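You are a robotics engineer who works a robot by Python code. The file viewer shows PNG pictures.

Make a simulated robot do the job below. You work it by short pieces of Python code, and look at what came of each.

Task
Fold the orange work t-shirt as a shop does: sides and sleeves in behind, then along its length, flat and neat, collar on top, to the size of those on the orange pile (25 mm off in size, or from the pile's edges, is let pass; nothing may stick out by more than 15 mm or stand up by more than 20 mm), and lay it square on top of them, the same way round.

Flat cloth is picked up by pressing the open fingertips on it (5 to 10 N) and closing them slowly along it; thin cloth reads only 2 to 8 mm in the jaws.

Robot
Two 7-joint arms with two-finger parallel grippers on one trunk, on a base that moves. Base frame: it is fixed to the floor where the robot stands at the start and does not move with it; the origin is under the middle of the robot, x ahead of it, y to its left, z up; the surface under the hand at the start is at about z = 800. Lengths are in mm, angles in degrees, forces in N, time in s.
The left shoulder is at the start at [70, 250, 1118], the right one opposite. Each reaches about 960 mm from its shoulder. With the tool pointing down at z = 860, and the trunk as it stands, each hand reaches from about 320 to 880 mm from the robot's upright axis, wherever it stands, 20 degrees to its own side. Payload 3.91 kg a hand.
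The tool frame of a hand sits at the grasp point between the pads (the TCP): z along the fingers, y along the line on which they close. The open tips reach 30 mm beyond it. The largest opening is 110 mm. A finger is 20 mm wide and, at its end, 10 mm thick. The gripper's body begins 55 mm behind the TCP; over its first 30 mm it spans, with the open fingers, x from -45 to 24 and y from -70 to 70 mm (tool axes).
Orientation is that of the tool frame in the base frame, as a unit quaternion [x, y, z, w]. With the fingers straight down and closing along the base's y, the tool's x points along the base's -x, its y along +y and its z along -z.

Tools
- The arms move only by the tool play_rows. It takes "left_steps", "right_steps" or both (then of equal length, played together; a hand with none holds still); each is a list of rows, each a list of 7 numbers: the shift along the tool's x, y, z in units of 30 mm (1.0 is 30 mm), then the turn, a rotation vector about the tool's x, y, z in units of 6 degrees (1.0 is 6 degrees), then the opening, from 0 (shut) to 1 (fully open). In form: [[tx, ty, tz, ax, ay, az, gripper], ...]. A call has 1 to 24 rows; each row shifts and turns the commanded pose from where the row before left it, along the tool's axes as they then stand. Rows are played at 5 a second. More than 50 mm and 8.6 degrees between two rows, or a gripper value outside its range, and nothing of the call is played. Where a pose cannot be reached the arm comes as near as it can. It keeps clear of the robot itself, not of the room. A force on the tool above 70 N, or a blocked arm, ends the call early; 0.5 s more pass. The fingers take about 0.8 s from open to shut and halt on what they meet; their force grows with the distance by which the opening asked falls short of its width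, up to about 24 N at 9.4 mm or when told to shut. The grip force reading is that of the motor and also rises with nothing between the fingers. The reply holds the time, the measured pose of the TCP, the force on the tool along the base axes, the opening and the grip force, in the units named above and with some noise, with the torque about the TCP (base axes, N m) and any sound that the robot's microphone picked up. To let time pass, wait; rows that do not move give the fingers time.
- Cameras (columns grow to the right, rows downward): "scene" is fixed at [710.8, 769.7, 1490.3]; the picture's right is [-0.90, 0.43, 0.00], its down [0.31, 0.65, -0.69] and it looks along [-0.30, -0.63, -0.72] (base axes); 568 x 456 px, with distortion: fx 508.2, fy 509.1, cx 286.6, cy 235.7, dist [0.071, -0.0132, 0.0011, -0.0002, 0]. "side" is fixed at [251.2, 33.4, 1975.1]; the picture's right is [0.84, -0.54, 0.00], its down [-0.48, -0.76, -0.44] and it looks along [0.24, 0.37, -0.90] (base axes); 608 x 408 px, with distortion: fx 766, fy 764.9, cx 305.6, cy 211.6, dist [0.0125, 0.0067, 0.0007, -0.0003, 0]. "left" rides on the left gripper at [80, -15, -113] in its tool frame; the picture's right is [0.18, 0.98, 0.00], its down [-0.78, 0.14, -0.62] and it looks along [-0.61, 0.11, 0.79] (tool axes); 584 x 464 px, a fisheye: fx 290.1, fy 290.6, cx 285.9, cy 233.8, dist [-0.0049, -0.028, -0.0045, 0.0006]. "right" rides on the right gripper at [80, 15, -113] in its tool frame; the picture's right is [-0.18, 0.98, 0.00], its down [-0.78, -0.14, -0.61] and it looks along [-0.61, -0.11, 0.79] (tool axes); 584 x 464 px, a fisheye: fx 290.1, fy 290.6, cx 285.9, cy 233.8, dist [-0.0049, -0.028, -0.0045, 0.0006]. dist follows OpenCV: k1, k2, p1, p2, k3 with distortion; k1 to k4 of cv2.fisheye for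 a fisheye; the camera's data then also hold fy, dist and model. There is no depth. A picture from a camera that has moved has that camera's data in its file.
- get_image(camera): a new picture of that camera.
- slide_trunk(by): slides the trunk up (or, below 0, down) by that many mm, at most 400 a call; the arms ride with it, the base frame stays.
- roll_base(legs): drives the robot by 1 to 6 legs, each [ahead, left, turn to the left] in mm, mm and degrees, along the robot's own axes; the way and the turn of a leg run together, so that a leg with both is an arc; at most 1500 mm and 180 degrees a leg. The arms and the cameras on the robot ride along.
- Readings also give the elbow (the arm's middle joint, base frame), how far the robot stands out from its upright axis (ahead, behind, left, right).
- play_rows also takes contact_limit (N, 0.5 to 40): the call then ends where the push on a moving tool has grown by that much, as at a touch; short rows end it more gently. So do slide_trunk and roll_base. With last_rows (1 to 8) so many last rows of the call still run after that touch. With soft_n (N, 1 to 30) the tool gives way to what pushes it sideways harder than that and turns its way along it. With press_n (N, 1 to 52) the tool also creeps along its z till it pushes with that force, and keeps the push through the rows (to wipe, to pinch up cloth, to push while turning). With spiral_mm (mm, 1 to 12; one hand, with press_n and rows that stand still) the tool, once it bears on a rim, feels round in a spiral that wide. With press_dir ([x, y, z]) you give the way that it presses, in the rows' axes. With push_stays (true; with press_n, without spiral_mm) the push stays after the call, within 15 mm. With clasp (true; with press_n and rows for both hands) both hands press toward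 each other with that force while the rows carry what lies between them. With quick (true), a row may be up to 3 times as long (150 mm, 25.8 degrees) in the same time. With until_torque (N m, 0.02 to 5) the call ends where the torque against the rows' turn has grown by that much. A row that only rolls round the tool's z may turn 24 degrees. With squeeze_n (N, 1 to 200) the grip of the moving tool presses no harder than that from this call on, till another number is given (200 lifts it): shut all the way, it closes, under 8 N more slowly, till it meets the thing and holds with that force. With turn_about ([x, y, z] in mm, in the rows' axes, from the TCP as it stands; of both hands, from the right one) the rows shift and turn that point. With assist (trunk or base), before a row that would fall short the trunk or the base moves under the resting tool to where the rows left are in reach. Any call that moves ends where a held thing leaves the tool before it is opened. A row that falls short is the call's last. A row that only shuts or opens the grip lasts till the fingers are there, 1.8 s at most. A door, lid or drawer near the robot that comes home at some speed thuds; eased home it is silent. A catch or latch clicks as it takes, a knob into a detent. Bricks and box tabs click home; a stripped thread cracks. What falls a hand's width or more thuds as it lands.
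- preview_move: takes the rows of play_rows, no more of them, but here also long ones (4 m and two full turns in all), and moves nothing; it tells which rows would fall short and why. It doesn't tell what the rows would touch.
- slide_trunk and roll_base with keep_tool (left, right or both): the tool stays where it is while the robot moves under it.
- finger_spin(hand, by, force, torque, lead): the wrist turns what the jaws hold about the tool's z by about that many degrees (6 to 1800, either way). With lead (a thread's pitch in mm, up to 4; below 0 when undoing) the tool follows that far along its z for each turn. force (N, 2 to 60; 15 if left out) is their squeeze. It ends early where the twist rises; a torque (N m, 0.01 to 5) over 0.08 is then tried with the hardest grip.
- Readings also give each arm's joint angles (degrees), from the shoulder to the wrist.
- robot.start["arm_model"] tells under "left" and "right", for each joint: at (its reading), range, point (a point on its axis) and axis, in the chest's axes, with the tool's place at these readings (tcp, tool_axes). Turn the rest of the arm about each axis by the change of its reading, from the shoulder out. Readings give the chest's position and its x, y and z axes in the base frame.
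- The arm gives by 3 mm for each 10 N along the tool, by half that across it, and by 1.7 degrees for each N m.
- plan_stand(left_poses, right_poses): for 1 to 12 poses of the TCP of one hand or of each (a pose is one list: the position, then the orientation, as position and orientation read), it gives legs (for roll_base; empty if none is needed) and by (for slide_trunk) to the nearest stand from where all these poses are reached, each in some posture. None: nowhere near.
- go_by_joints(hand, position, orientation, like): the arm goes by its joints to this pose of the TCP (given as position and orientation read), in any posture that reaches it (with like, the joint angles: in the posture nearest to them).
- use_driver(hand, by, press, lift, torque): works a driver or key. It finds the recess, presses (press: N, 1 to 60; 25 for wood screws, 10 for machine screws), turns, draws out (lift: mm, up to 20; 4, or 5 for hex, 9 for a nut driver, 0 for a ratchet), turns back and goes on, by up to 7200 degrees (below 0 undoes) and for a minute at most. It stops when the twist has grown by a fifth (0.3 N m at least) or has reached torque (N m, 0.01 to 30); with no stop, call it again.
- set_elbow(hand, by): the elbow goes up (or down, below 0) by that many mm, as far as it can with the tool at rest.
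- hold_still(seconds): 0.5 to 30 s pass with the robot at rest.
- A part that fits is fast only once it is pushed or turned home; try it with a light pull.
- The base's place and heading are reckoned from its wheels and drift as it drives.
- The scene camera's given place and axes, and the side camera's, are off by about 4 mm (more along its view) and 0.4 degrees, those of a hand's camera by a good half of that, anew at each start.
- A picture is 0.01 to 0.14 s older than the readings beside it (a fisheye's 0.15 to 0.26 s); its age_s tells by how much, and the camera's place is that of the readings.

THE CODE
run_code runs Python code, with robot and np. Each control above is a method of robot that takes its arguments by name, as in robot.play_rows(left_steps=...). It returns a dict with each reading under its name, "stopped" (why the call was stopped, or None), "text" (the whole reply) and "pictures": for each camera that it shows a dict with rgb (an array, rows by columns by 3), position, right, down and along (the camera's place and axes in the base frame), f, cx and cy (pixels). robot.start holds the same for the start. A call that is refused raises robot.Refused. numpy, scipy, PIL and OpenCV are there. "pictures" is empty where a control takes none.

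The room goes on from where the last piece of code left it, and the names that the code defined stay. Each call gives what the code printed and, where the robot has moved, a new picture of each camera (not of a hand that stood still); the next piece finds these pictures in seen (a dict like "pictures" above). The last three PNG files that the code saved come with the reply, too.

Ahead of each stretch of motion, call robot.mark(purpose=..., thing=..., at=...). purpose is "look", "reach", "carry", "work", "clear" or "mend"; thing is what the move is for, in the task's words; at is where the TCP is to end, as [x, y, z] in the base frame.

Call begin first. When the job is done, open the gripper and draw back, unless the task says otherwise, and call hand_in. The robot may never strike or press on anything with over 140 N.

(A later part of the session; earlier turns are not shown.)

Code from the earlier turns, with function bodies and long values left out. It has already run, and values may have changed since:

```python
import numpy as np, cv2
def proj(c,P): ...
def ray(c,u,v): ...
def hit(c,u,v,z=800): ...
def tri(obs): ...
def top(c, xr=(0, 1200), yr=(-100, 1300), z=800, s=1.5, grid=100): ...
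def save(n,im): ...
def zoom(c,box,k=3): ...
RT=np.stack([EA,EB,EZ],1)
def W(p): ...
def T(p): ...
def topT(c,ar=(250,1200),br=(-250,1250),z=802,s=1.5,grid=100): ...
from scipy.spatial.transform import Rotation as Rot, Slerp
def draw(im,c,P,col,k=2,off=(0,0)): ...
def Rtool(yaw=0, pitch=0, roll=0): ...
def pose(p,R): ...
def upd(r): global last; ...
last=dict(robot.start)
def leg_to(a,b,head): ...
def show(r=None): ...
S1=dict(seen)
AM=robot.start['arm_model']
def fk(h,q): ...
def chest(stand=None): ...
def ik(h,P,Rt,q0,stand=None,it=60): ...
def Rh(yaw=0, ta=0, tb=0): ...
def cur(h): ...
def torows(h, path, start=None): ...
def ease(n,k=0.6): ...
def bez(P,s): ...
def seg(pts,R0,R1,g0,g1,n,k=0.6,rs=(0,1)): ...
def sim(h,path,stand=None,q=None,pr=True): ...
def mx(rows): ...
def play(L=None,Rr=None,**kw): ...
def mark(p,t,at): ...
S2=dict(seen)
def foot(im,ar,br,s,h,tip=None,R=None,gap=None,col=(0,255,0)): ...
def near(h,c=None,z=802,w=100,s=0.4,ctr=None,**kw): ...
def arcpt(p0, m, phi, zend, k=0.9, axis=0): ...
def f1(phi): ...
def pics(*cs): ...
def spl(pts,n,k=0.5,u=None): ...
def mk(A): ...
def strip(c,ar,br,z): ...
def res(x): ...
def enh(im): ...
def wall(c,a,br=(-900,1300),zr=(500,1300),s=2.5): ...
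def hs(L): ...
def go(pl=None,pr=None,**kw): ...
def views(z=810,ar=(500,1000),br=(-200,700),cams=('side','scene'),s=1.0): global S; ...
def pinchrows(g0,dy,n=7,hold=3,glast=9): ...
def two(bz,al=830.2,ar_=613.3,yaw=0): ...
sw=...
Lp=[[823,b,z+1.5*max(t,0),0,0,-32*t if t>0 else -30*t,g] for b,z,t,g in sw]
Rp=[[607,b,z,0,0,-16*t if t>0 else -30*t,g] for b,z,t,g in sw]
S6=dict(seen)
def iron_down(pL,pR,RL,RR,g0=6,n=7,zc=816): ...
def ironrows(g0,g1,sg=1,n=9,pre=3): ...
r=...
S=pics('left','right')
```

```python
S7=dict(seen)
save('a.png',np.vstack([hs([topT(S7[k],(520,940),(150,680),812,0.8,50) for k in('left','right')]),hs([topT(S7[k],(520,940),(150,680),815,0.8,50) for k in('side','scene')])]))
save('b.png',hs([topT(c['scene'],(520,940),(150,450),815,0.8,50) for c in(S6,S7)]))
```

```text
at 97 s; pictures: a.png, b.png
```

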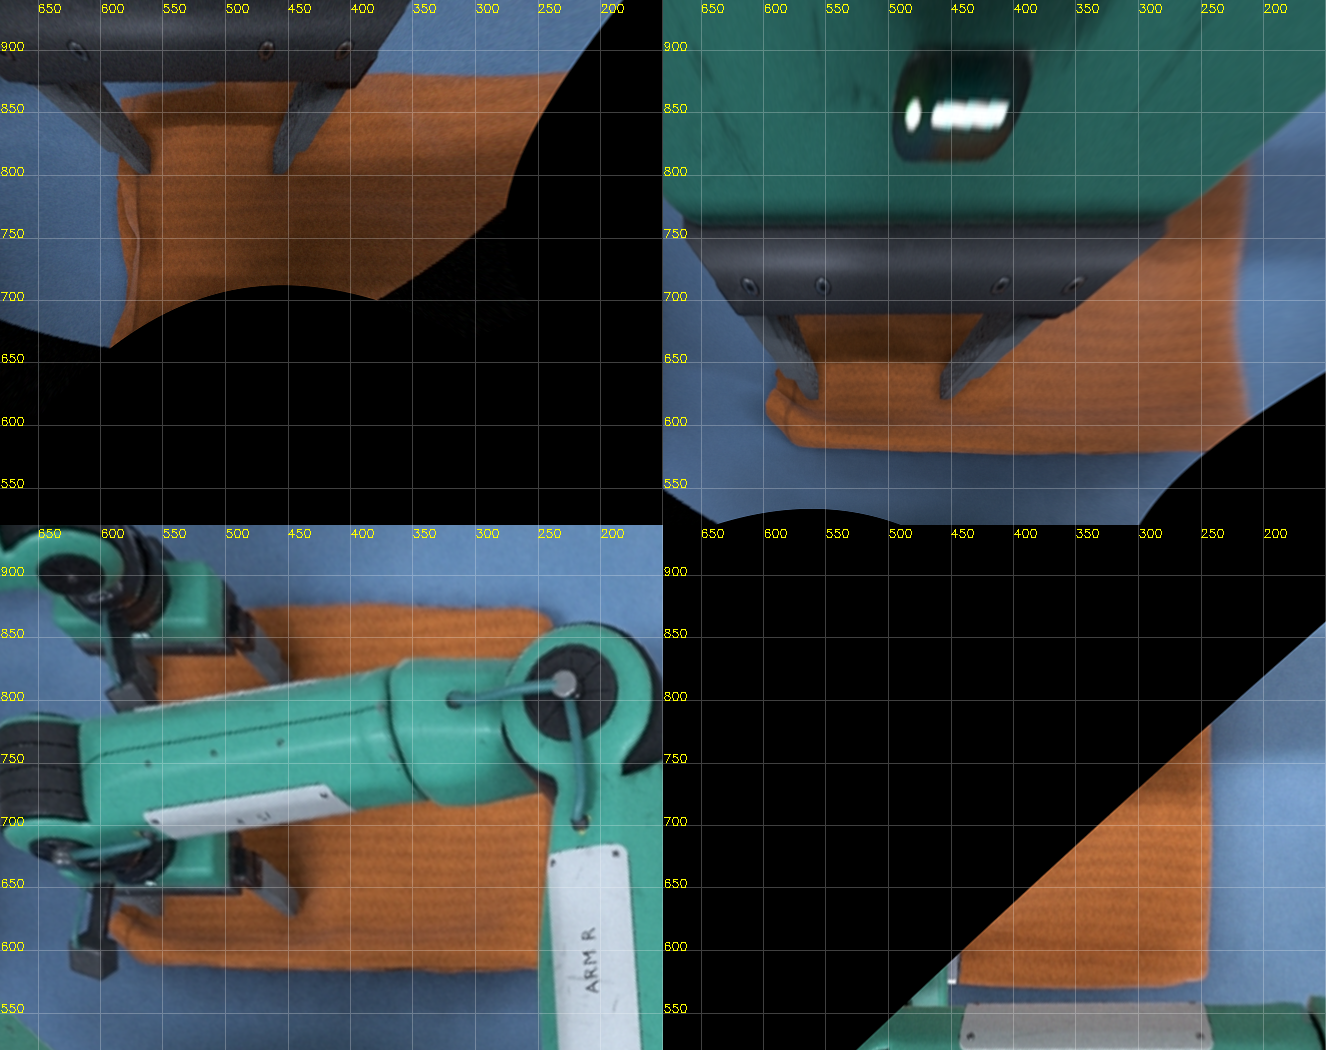

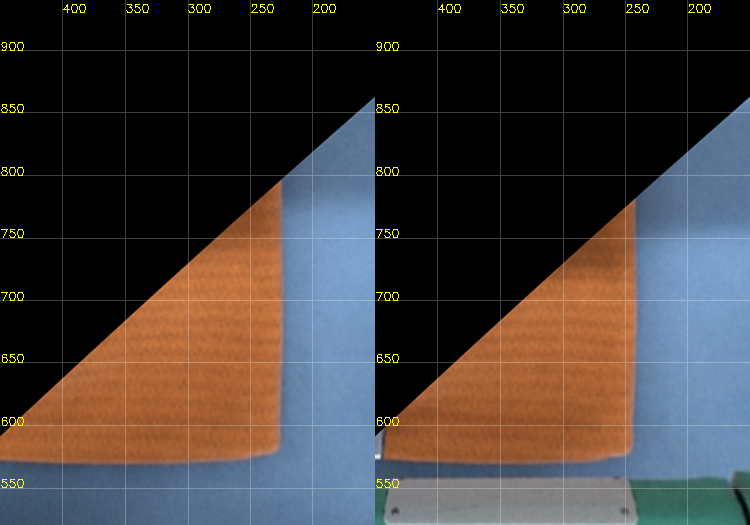

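```python
save('a.png',hs([topT(c,(380,820),(680,1060),836,0.8,50) for c in(S1['left'],S6['right'],S6['left'],S2['side'])]))
save('b.png',hs([zoom(S6['right'],(430,0,584,260),3),zoom(S6['left'],(450,0,584,260),3),zoom(S7['right'],(490,60,584,320),3)]))
def fkf(h,q):
    return fk(h,q)
def ik2(h,P,Rt,q0,stand,it=12,gain=0.15):
    cp,cR=chest(stand);Pc=cR.T@(W(P)-cp);Rc=cR.T@Rt
    q=np.array(q0,float);rg=np.array(AM[h]['range']);lo=rg[:,0]+1;hi=rg[:,1]-1;mid=rg.mean(1);hw=(rg[:,1]-rg[:,0])/2
    for k in range(it):
        p,R,pts,axs=fk(h,q)
        e=np.r_[(Pc-p)/300,Rot.from_matrix(Rc@R.T).as_rotvec()]
        J=np.vstack([np.cross(axs,p-pts).T/300,axs.T])
        Ji=J.T@np.linalg.inv(J@J.T+0.002*np.eye(6))
        nv=np.linalg.svd(J)[2][-1]
        m=np.minimum(q-rg[:,0],rg[:,1]-q);g=-np.sign(q-mid)*np.exp(-m/12)
        dq=np.degrees(Ji@e)+(nv*(nv@g)*6 if k<it-4 else 0)
        dq*=min(1,15/max(1e-9,np.abs(dq).max()));q=np.clip(q+dq,lo,hi)
    p,R,pts,axs=fk(h,q)
    return q,np.linalg.norm(Pc-p),np.degrees(np.linalg.norm(Rot.from_matrix(Rc@R.T).as_rotvec())),T(pts@cR.T+cp)
def sim2(h,path,stand,q,pr=True,name=''):
    rg=np.array(AM[h]['range']);worst=0;mm=np.full(7,999.)
    for tp,R,g in path:
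        q,e,er,pts=ik2(h,tp-30*T(R[:,2]),R,q,stand);worst=max(worst,e);mm=np.minimum(mm,np.minimum(q-rg[:,0],rg[:,1]-q))
    if pr:print(name,h,'err',round(worst,1),'margins',mm.round(0),'q',q.round(0),'elbow',pts[3].round(0),'wrist',pts[5].round(0))
    return q
def RR(psi,tb,flip=0):
    return RT@Rot.from_euler('z',psi,degrees=True).as_matrix()@RT.T@Rh(flip,0,tb)
SA=(235.4,373,-15,1112)
for fl in(0,-180):
    for h,a in(('left',838),('right',615)):
        tp,R=cur(h)
        pa=[(tp+(np.array([a,240,820])-tp)*s+[0,0,100*np.sin(np.pi*s)],RR(0,50*s,fl*s),0) for s in np.linspace(0,1,12)]
        sim2(h,pa,SA,last[h+'_joint angles'],name='scoop %d'%fl)
```

```text
scoop 0 left err 0.0 margins [62.  8. 18. 32. 56.  4. 91.] q [  92.  -15. -129.   47.  104. -111.   70.] elbow [ 701.  379. 1115.] wrist [838.  71. 961.]
scoop 0 right err 0.0 margins [81.  7. 48. 19. 70. 33. 35.] q [  62.   49.  -83.  122.  -79.   48. -137.] elbow [ 400. -230.  985.] wrist [615.  71. 961.]
scoop -180 left err 0.0 margins [63.  8. 19. 32. 58.  3. 62.] q [  92.  -15. -128.   47.  103. -112. -110.] elbow [ 702.  381. 1113.] wrist [838.  71. 961.]
scoop -180 right err 0.0 margins [82.  7. 48. 19. 70. 33. 85.] q [ 62.  49. -83. 122. -79.  48.  43.] elbow [ 400. -229.  985.] wrist [615.  71. 961.]
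at 97 s; pictures: a.png, b.png
```

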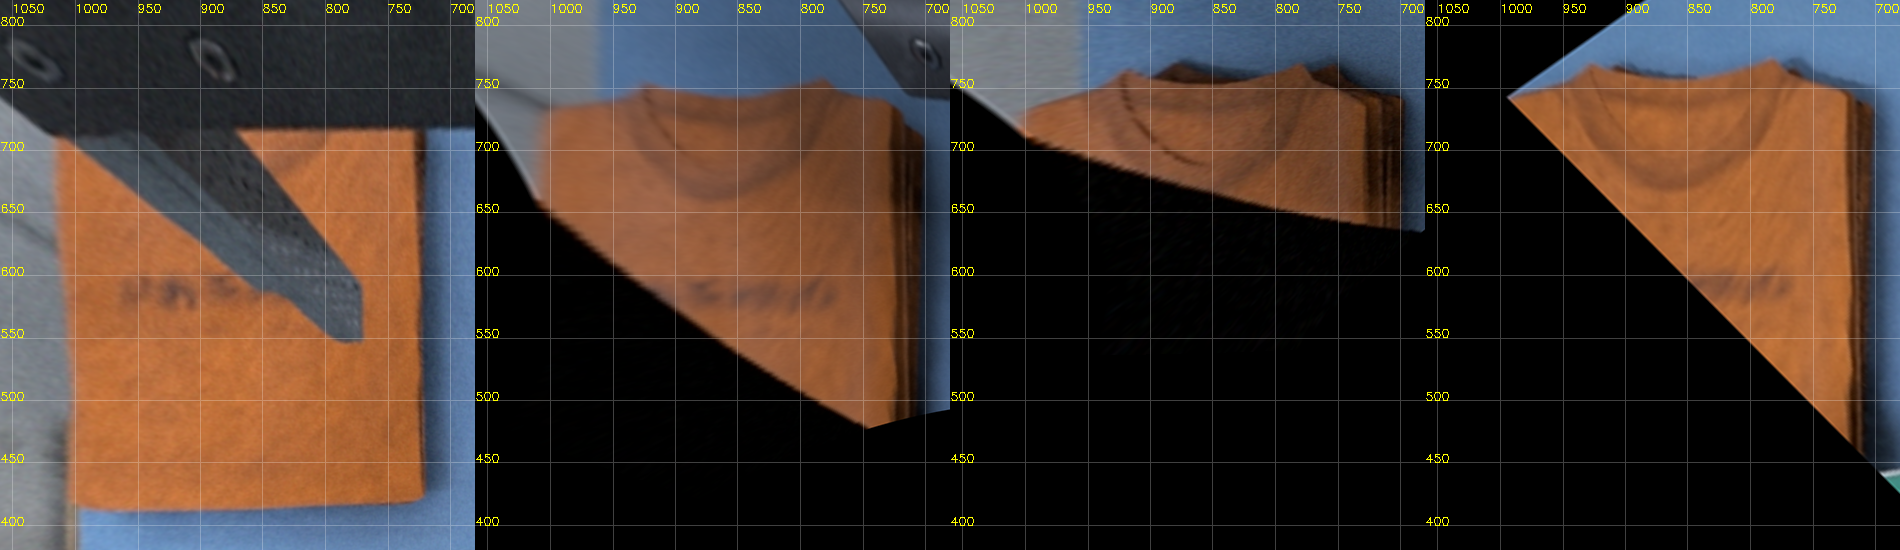

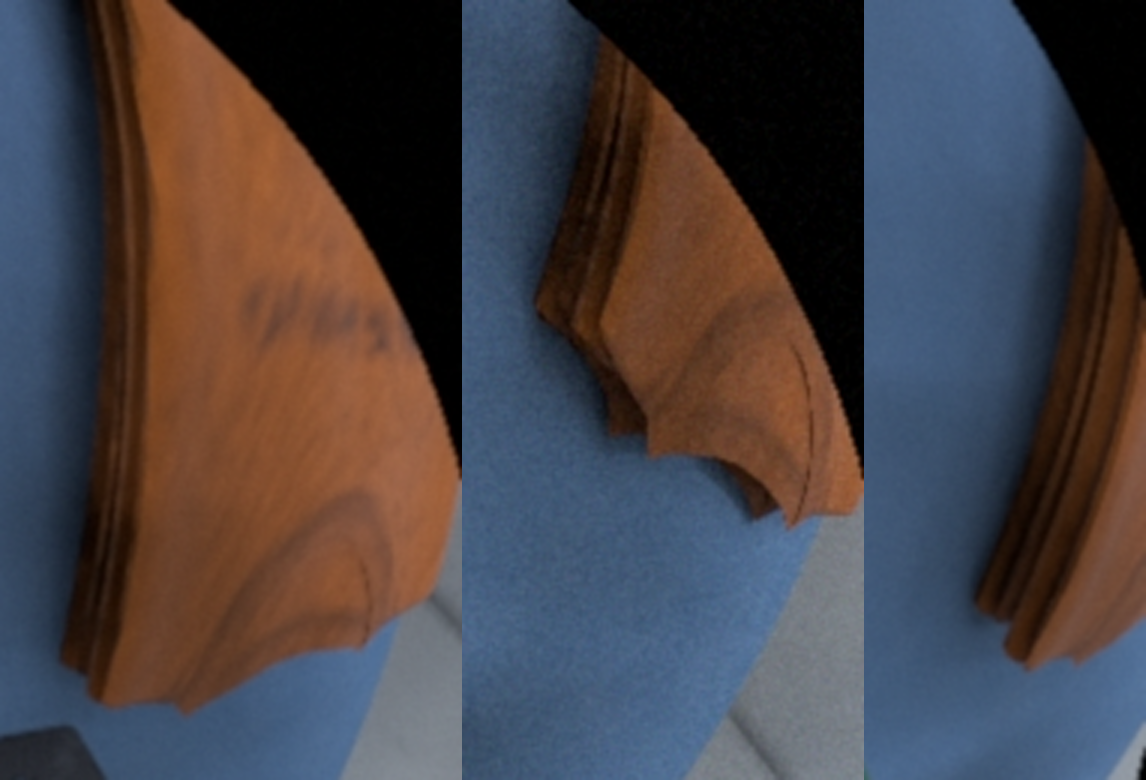

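```python
HW=111
def pair(a,b,z,psi,tb,g=0,fl=(0,0),hw=None):
    hw=HW if hw is None else hw
    d=np.array([np.cos(np.radians(psi)),np.sin(np.radians(psi)),0]);m=np.array([a,b,z],float)
    return (m+hw*d,RR(psi,tb,fl[0]),g),(m-hw*d,RR(psi,tb,fl[1]),g)
def ppath(K,n,fl=(0,0),k=0.5,u=None,hw=None):
    A=spl(K,n,k,u);P=[pair(*p,fl=fl,hw=hw) for p in A];return [p[0] for p in P],[p[1] for p in P]
def ride(p,S0_,S1_):
    d=Rot.from_euler('z',S1_[2]-S0_[2],degrees=True).apply([p[0]-S0_[0],p[1]-S0_[1],0])
    return [S1_[0]+d[0],S1_[1]+d[1],p[2]+S1_[3]-S0_[3],p[3]+S1_[2]-S0_[2],p[4],p[5]]
def chain(SA,SB,mid,fl,t0=-55,t1=-55,tsc=48):
    q={}
    for i,(h,a) in enumerate((('left',838),('right',615))):
        tp,R=cur(h)
        pa=[(tp+(np.array([a,240,820])-tp)*s+[0,0,100*np.sin(np.pi*s)],RR(0,tsc*s,fl[i]*s),0) for s in np.linspace(0,1,10)]
        q[h]=sim2(h,pa,SA,last[h+'_joint angles'],name='scoop')
    pl,pr=ppath([[726,250,820,0,tsc,0],[735,330,980,5,20,0],mid],10,fl)
    q['left']=sim2('left',pl,SA,q['left'],name='lift');q['right']=sim2('right',pr,SA,q['right'],name='lift')
    m2=ride(mid,SA,SB);print(np.round(m2))
    pl,pr=ppath([m2,[800,865,1190,90,t0,0]],8,fl)
    q['left']=sim2('left',pl,SB,q['left'],name='over');q['right']=sim2('right',pr,SB,q['right'],name='over')
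    pl,pr=ppath([[800,865,1190,90,t0,0],[750,865,1150,90,t0,0],[430,865,852,90,t1,0],[400,865,856,90,t1,0]],12,fl)
    q['left']=sim2('left',pl,SB,q['left'],name='drape');q['right']=sim2('right',pr,SB,q['right'],name='drape')
chain(SA,(20,700,20,1212),[790,380,1130,40,-15,0],(0,0))
print()
chain(SA,(20,700,20,1212),[790,380,1130,40,-15,0],(-180,-180))
```

```text
scoop left err 0.0 margins [63.  9. 19. 32. 58.  5. 91.] q [  93.  -14. -128.   49.  104. -110.   71.] elbow [ 705.  387. 1120.] wrist [838.  76. 967.]
scoop right err 0.0 margins [81.  7. 48. 19. 70. 33. 38.] q [  64.   48.  -84.  122.  -81.   49. -134.] elbow [ 406. -228.  990.] wrist [615.  77. 967.]
lift left err 0.0 margins [41. 14. 21. 46. 47.  8. 70.] q [ 129.   48. -109.   98.  114.  -83.  102.] elbow [ 653.  811. 1287.] wrist [ 838.  495. 1343.]
lift right err 0.0 margins [46. 29. 56. 19. 78. 17. 25.] q [ 124.    6.  -91.   96.  -69.   98. -147.] elbow [ 549.    2. 1334.] wrist [ 668.  352. 1343.]
[ 470. 1024. 1230.   75.  -15.    0.]
over left err 0.0 margins [43. 40. 39. 47. 52. 36. 27.] q [ 109.   17. -105.   76.   68.  -45.  145.] elbow [ 308. 1176. 1337.] wrist [ 620.  976. 1316.]
over right err 0.0 margins [39. 32. 14. 43. 49. 19.  1.] q [ 131.   26. -133.   98. -115.   62. -171.] elbow [ 490.  431. 1444.] wrist [ 620.  754. 1316.]
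drape left err 0.0 margins [ 62.  43.  43.   7. 101.  50.  12.] q [ 21.  50. -65. 137.  -9. -65. 153.] elbow [  -6. 1269.  964.] wrist [220. 976. 982.]
drape right err 0.0 margins [39. 14.  9. 13. 19.  5.  5.] q [  90.   -9. -138.  131. -134.  110.  -98.] elbow [ 514.  689. 1198.] wrist [220. 754. 982.]

scoop left err 0.0 margins [64.  9. 21. 32. 59.  5. 63.] q [  92.  -14. -126.   49.  102. -110. -109.] elbow [ 707.  389. 1116.] wrist [838.  77. 967.]
scoop right err 0.0 margins [82.  7. 48. 19. 70. 33. 85.] q [ 63.  48. -83. 122. -81.  49.  46.] elbow [ 404. -228.  986.] wrist [615.  76. 967.]
lift left err 0.0 margins [41. 15. 22. 46. 47.  8. 66.] q [ 129.   48. -109.   98.  113.  -83.  -78.] elbow [ 653.  811. 1286.] wrist [ 838.  495. 1343.]
lift right err 0.0 margins [46. 29. 55. 19. 77. 17. 95.] q [124.   6. -92.  96. -68.  97.  33.] elbow [ 547.    2. 1337.] wrist [ 668.  352. 1343.]
[ 470. 1024. 1230.   75.  -15.    0.]
over left err 0.0 margins [43. 40. 39. 47. 53. 36. 97.] q [ 110.   17. -106.   76.   68.  -44.  -34.] elbow [ 308. 1174. 1341.] wrist [ 620.  976. 1316.]
over right err 0.0 margins [ 42.  32.  30.  43.  42.  20. 143.] q [ 121.   32. -117.   98. -122.   73.    2.] elbow [ 521.  403. 1383.] wrist [ 620.  754. 1316.]
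drape left err 0.0 margins [ 61.  43.  33.   7. 100.  45. 142.] q [  64.   50. -113.  137.  -12.  -70.    5.] elbow [ 120. 1316. 1090.] wrist [220. 976. 982.]
drape right err 0.0 margins [50. 15. 10. 13. 17.  4. 91.] q [  90.   -8. -137.  131. -134.  111.   81.] elbow [ 515.  687. 1197.] wrist [220. 754. 982.]
at 97 s; pictures: none, as the robot has not moved
```

```python
tl=cur('left')[0];tr=cur('right')[0]
pl=[];pr=[]
n=24
for i,s in enumerate(ease(n,0.7)):
    w=np.clip((i+1-1.5)/(n-1.5),0,1)
    g=96+(46-96)*np.clip((i-1)/6,0,1)
    for t0,a,P in((tl,840,pl),(tr,614,pr)):
        p=bez([t0,[a+(a-727)*0.25,t0[1],1000],[a,240,920],[a,240,858]],0.35*(i+1)/n+0.65*s)
        P.append((p,Rh(-180*w,0,28*np.clip((w-0.3)/0.7,0,1)),g))
sim('left',pl);sim('right',pr);print(mx(torows('left',pl)),mx(torows('right',pr)),[p[0].round(0) for p in pl[:4]])
mark('reach','fold of the orange t-shirt',[840,226,884])
r=go(pl,pr)
```

```text
left worst [0. 0.] q [  94.    1. -107.   68.   95. -104. -101.] elbow [ 753.  487. 1137.] zmin 1135
right worst [0.2 0.1] q [ 78.  42. -87. 128. -90.  65.  69.] elbow [ 473. -206. 1047.] zmin 1047
(np.float64(22.1), np.float64(8.2)) (np.float64(22.1), np.float64(8.2)) [array([816., 509., 825.]), array([820., 507., 839.]), array([824., 504., 854.]), array([829., 498., 869.])]
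{'left_steps': (np.float64(22.1), np.float64(8.2)), 'right_steps': (np.float64(22.1), np.float64(8.2))}
t 102.6 stopped None
left T [839.9 225.4 882.3] z-axis [ 0.    0.47 -0.88] y-axis [ 0.   -0.88 -0.47] F [-0.1 -0.1 -0.1] gap 45.8 gf 0.0 q [94.4, 1.5, -106.8, 68.7, 95.4, -103.8, -99.9] elb [ 753.  489. 1138.]
right T [613.5 226.5 881.4] z-axis [ 0.    0.48 -0.88] y-axis [-0.   -0.88 -0.48] F [-0.  -0.3 -0.2] gap 45.4 gf 0.1 q [76.7, 41.9, -86.6, 128.2, -91.6, 65.0, 69.3] elb [ 471. -206. 1043.]
base [235.4 373. ] -14.9 chest z 1113.0
at 103 s; pictures: scene, right, left, side
```

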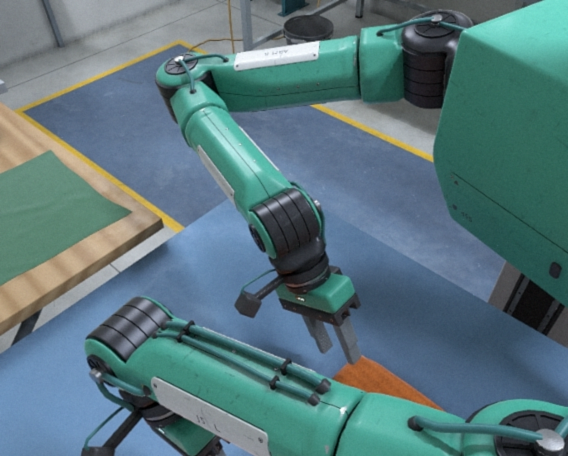

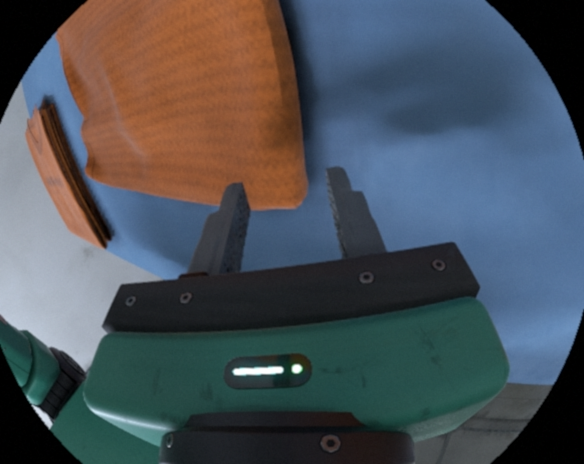

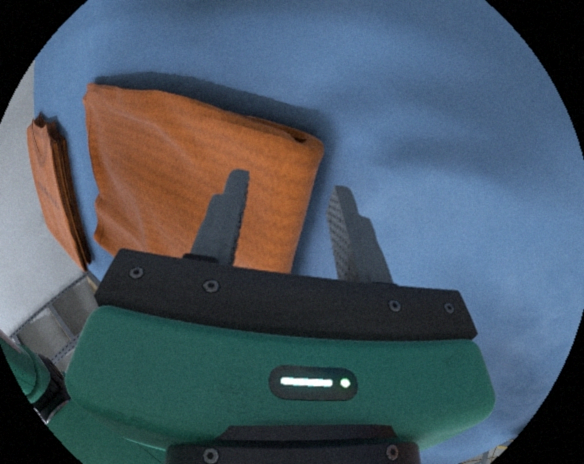

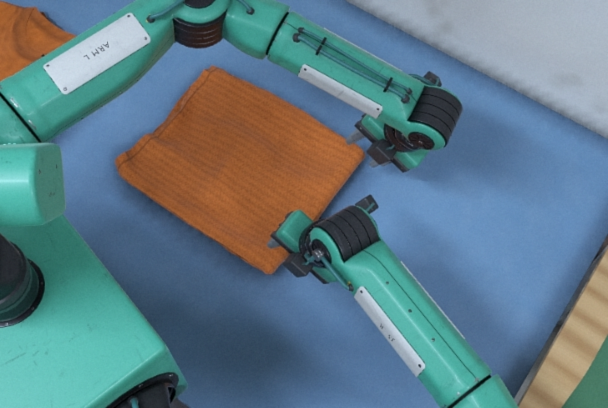

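```python
S8=dict(seen)
save('a.png',hs([topT(S8[k],(530,930),(180,640),818,0.75,50) for k in('side','left','right')]))
save('b.png',hs([zoom(S8['left'],(70,60,350,280),3),zoom(S8['right'],(60,0,340,220),3)]))
for k in('left','right','side','scene'):print(k,T(S8[k]['position']).round(0))
# nose: tangent lines of sight in the b-z plane
for k,uv in[('left',(319,165)),('left',(305,225)),('right',(305,170)),('right',(297,80)),('side',(358,163)),('side',(330,202)),('scene',(338,374))]:
    p=T(S8[k]['position']);d=T(ray(S8[k],*uv));print(k,[(p+d*(z-p[2])/d[2]).round(0)[:2] for z in(808,818,828)])
```

```text
left [920. 185. 989.]
right [695. 159. 973.]
side [ 245.  -65. 1975.]
scene [ 951.  439. 1490.]
left [array([842., 239.]), array([846., 236.]), array([850., 233.])]
left [array([790., 238.]), array([797., 235.]), array([804., 232.])]
right [array([604., 251.]), array([609., 246.]), array([615., 240.])]
right [array([669., 245.]), array([671., 240.]), array([672., 235.])]
side [array([847., 242.]), array([842., 240.]), array([837., 237.])]
side [array([756., 240.]), array([751., 237.]), array([747., 235.])]
scene [array([621., 244.]), array([626., 247.]), array([631., 250.])]
at 103 s; pictures: a.png, b.png
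```

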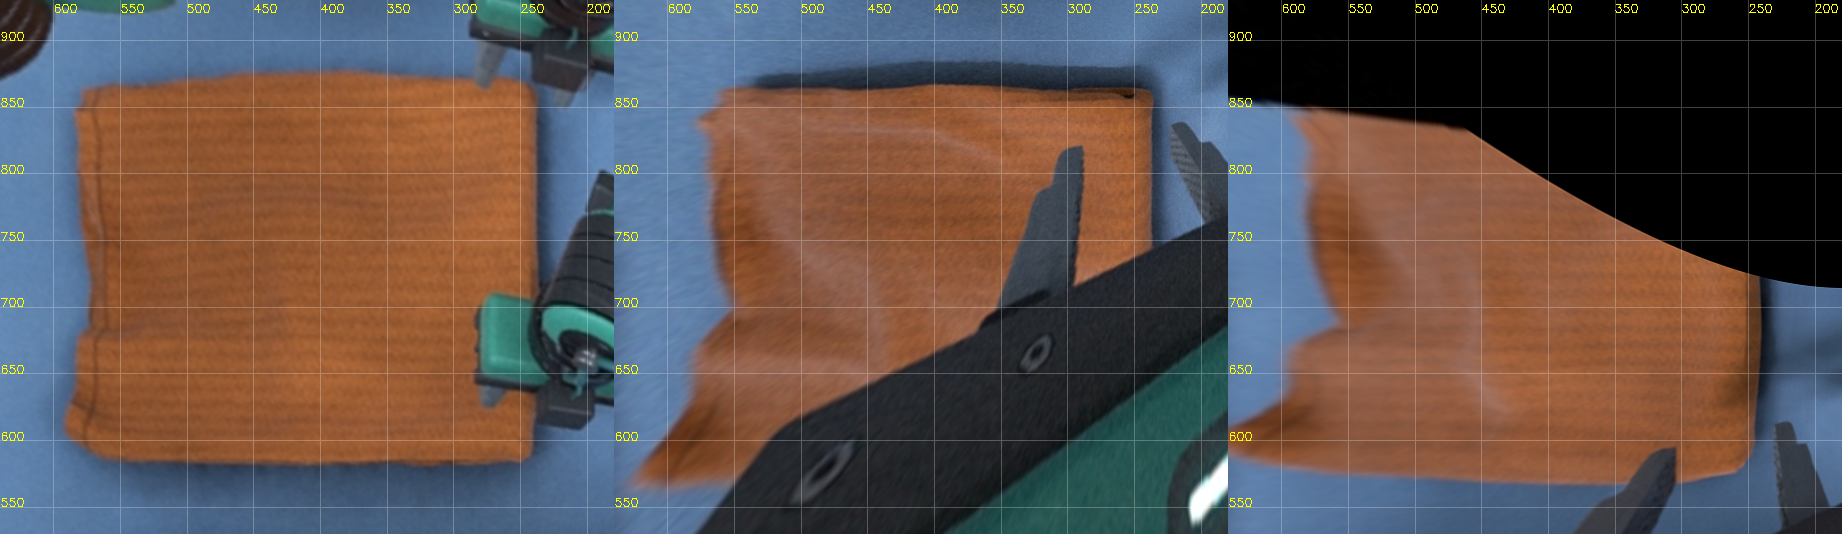

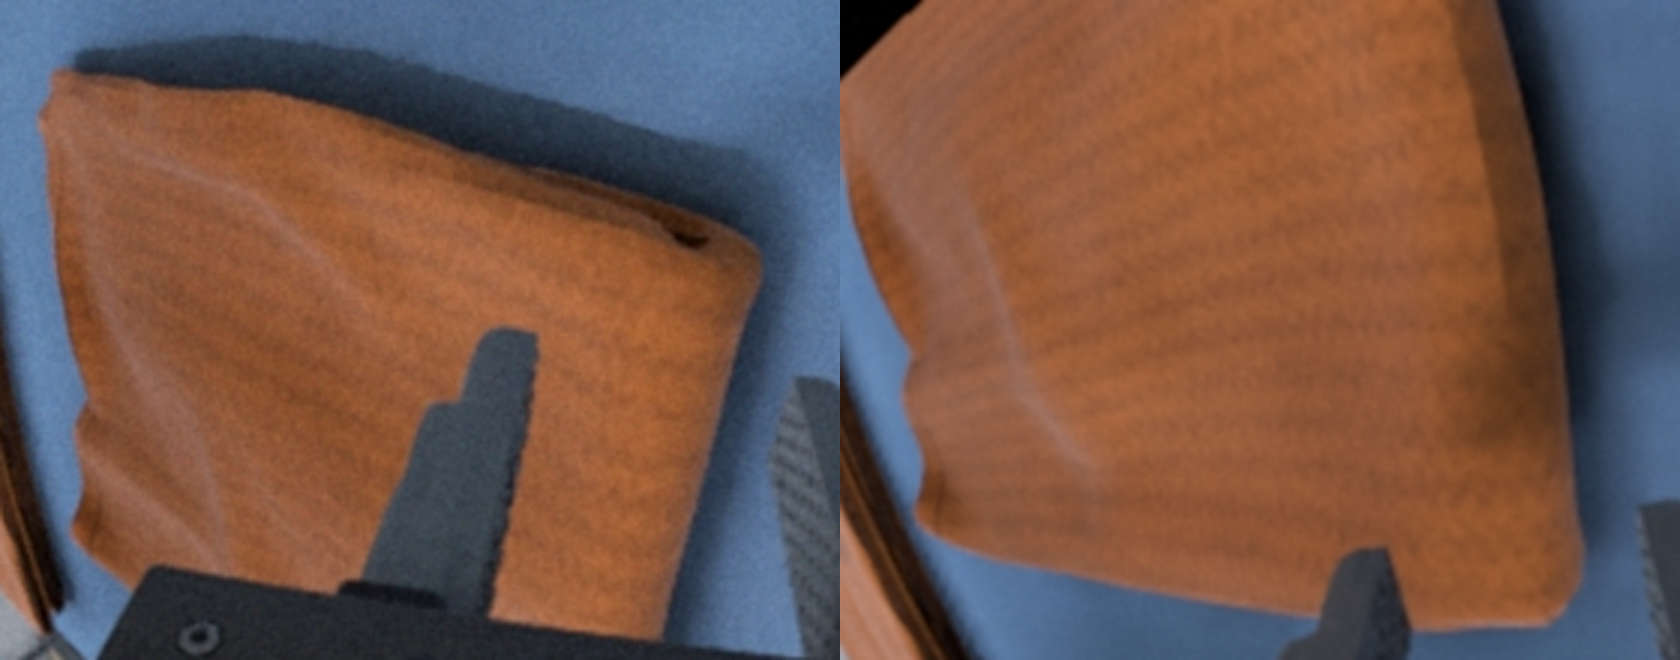

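```python
RG=Rh(-180,0,35)
BN={'left':237,'right':244};AA={'left':831,'right':616}
P={}
for h in BN:
    tp,R=cur(h);P[h]=seg([tp,[AA[h],BN[h]+6,828],[AA[h],BN[h]+16,823.5]],R,RG,46,46,5)
mark('reach','fold of the orange t-shirt',[831,236,848])
r=go(P['left'],P['right'])
S=pics('left','right')
save('a.png',hs([zoom(S['left'],(180,80,400,260),3),zoom(S['right'],(180,80,400,260),3)]))
```

```text
{'left_steps': (np.float64(11.1), np.float64(1.8)), 'right_steps': (np.float64(10.9), np.float64(1.7))}
t 103.9 stopped None
left T [831.7 236.1 847.5] z-axis [-0.    0.57 -0.82] y-axis [-0.   -0.82 -0.57] F [ 0.3 -0.   0.2] gap 45.8 gf 0.1 q [93.6, -1.6, -114.1, 66.7, 97.6, -103.8, -99.7] elb [ 748.  468. 1132.]
right T [616.3 242.8 847.5] z-axis [-0.    0.58 -0.82] y-axis [-0.   -0.82 -0.58] F [ 0.1 -0.3 -0.1] gap 45.4 gf 0.0 q [71.1, 41.8, -88.2, 125.9, -93.9, 57.0, 65.0] elb [ 463. -204. 1015.]
base [235.4 373. ] -14.9 chest z 1114.7
at 104 s; pictures: scene, right, left, side, a.png
```

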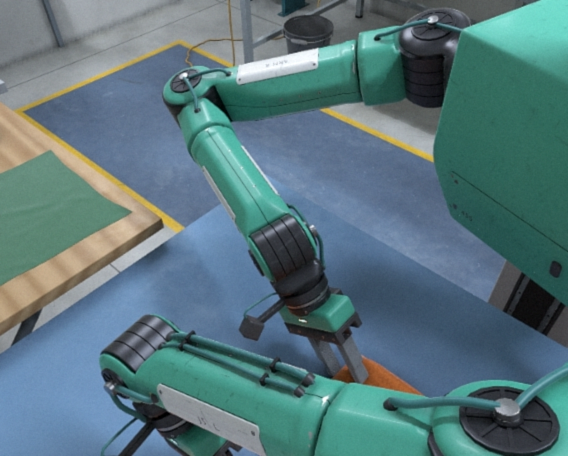

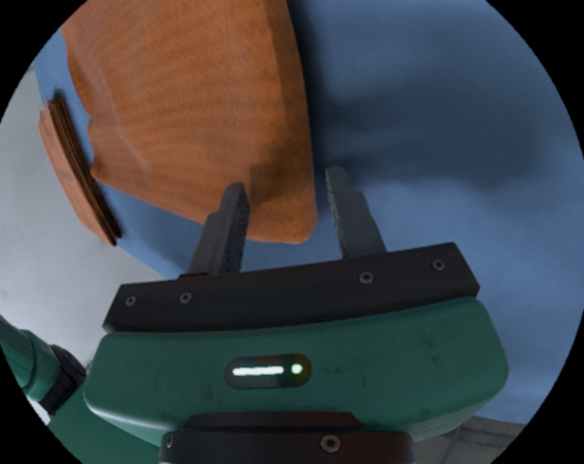

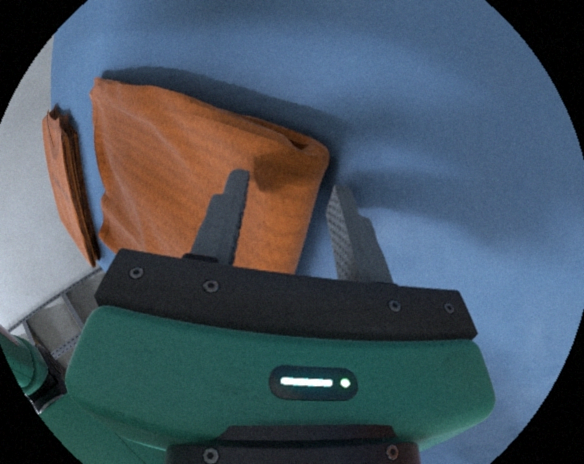

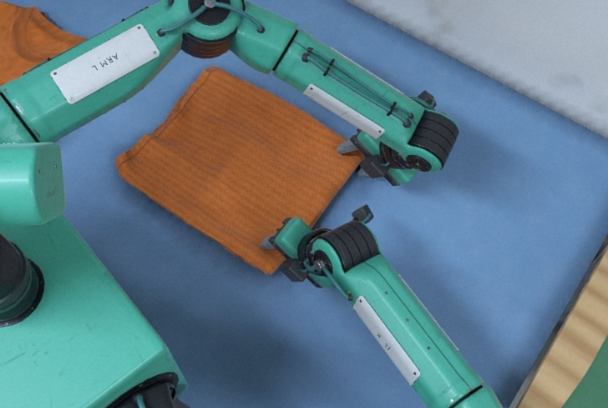

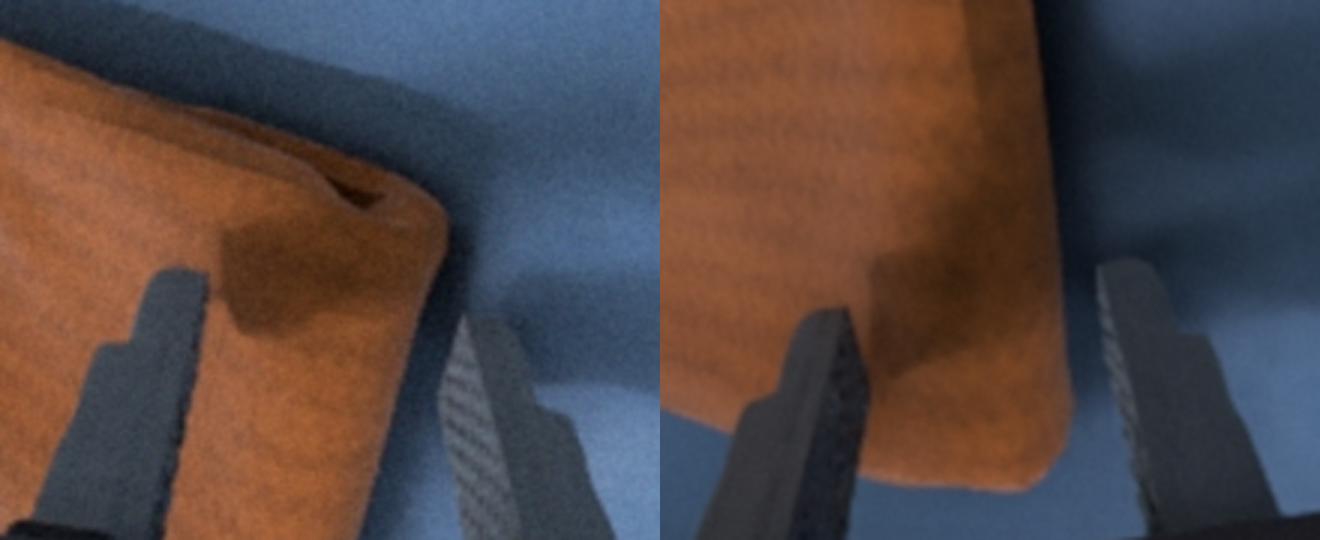

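```python
P={}
for h in BN:
    tp,R=cur(h);P[h]=seg([tp,[AA[h],BN[h]+37,822.3]],R,RG,46,46,4)
mark('reach','fold of the orange t-shirt',[831,257,847])
r=go(P['left'],P['right'])
S=pics('left','right','side')
save('a.png',hs([zoom(S['left'],(180,80,400,260),3),zoom(S['right'],(180,80,400,260),3)]))
save('b.png',hs([topT(c,(530,930),(180,640),818,0.75,50) for c in(S8['side'],S['side'])]))
```

```text
{'left_steps': (np.float64(6.5), np.float64(0.1)), 'right_steps': (np.float64(6.5), np.float64(0.0))}
t 105.2 stopped None
left T [831.1 257.5 848. ] z-axis [-0.    0.57 -0.82] y-axis [ 0.   -0.82 -0.57] F [-0.1 -0.3  0. ] gap 45.8 gf 0.2 q [94.1, 1.6, -114.0, 71.1, 97.0, -103.5, -98.4] elb [ 754.  490. 1136.]
right T [616.1 264.  846.9] z-axis [-0.    0.58 -0.82] y-axis [-0.   -0.82 -0.58] F [-0.2 -0.4  0.4] gap 45.4 gf 0.3 q [70.9, 38.6, -88.4, 125.6, -96.2, 57.1, 68.5] elb [ 480. -189. 1009.]
base [235.4 373. ] -15.0 chest z 1114.6
at 105 s; pictures: scene, right, left, side, a.png, b.png
```

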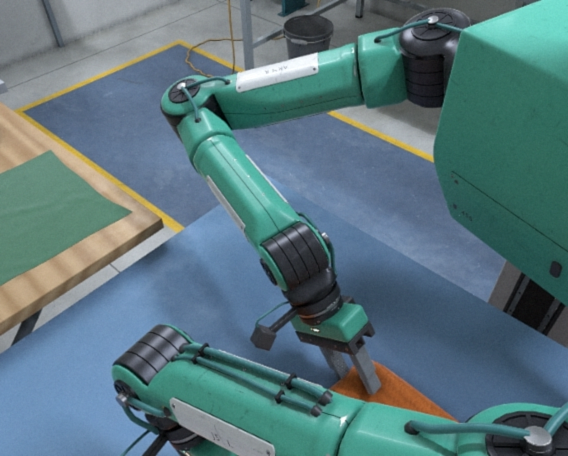

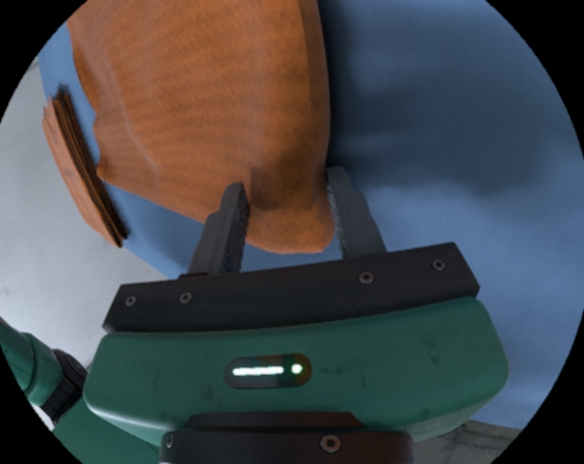

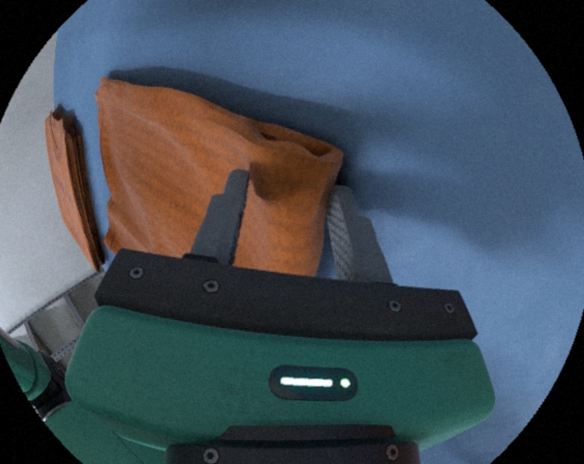

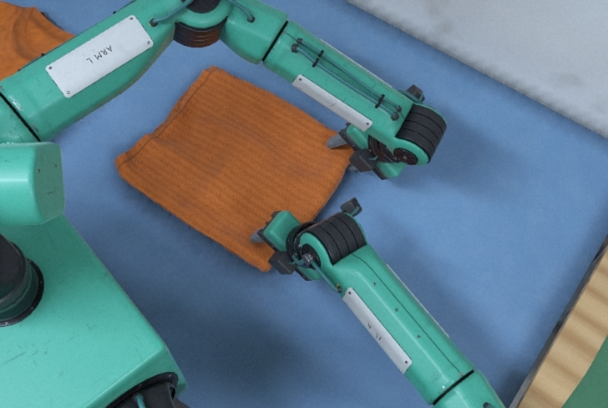

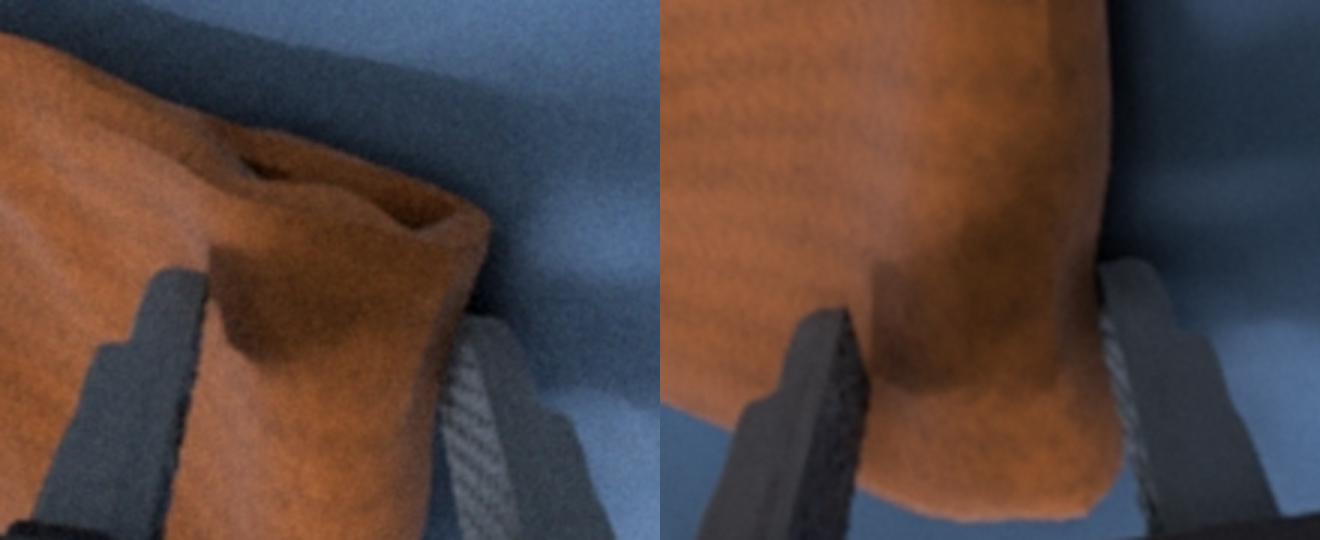

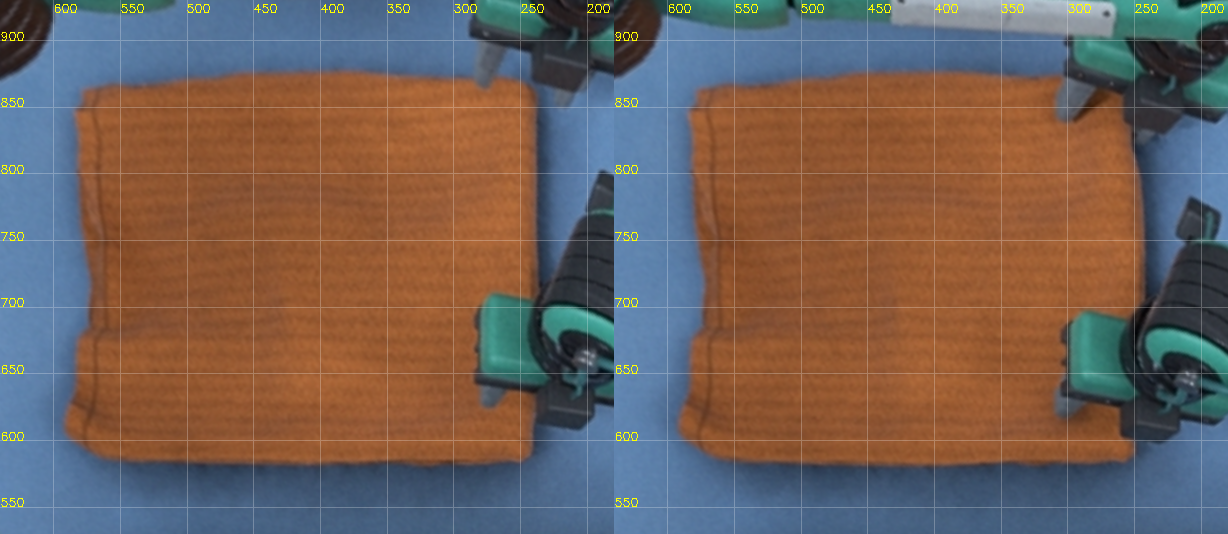

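```python
P={}
for h in BN:
    e0=BN[h]+37-18.8;P[h]=[]
    for g,t,adv,z in[(44,38,0.5,810.5),(39,40,1,811),(33,40,2,811),(27,40,3,811.5),(21,40,4,812),(15,40,5,812.5),(0,40,6,813),(0,40,6,813),(0,40,6,813),(0,40,6,813)]:
        gg=max(g,9)/2;P[h].append((np.array([AA[h],e0+adv+gg*np.cos(np.radians(t)),z+gg*np.sin(np.radians(t))]),Rh(-180,0,t),g))
mark('work','grip the fold of the orange t-shirt',[831,246,839])
r=go(P['left'],P['right'])
S=pics('left','right','side')
save('a.png',hs([zoom(S['left'],(180,80,400,260),3),zoom(S['right'],(180,80,400,260),3)]))
save('b.png',hs([topT(c,(530,930),(180,640),818,0.75,50) for c in(S8['side'],S['side'])]))
```

```text
{'left_steps': (np.float64(3.0), np.float64(3.0)), 'right_steps': (np.float64(3.0), np.float64(2.9))}
t 107.2 stopped None
left T [830.7 245.  839.6] z-axis [-0.    0.65 -0.76] y-axis [-0.   -0.76 -0.65] F [-0.3  0.9  4.3] gap 9.0 gf 24.2 q [92.3, -3.2, -115.8, 64.6, 96.5, -107.6, -100.4] elb [ 744.  458. 1122.]
right T [615.9 252.4 839.3] z-axis [ 0.    0.64 -0.77] y-axis [ 0.   -0.77 -0.64] F [0.7 0.3 3.1] gap 8.3 gf 20.1 q [67.6, 42.2, -87.2, 125.1, -93.4, 52.8, 61.8] elb [ 455. -204.  998.]
base [235.4 373. ] -14.9 chest z 1114.6
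at 108 s; pictures: scene, right, left, side, a.png, b.png
```

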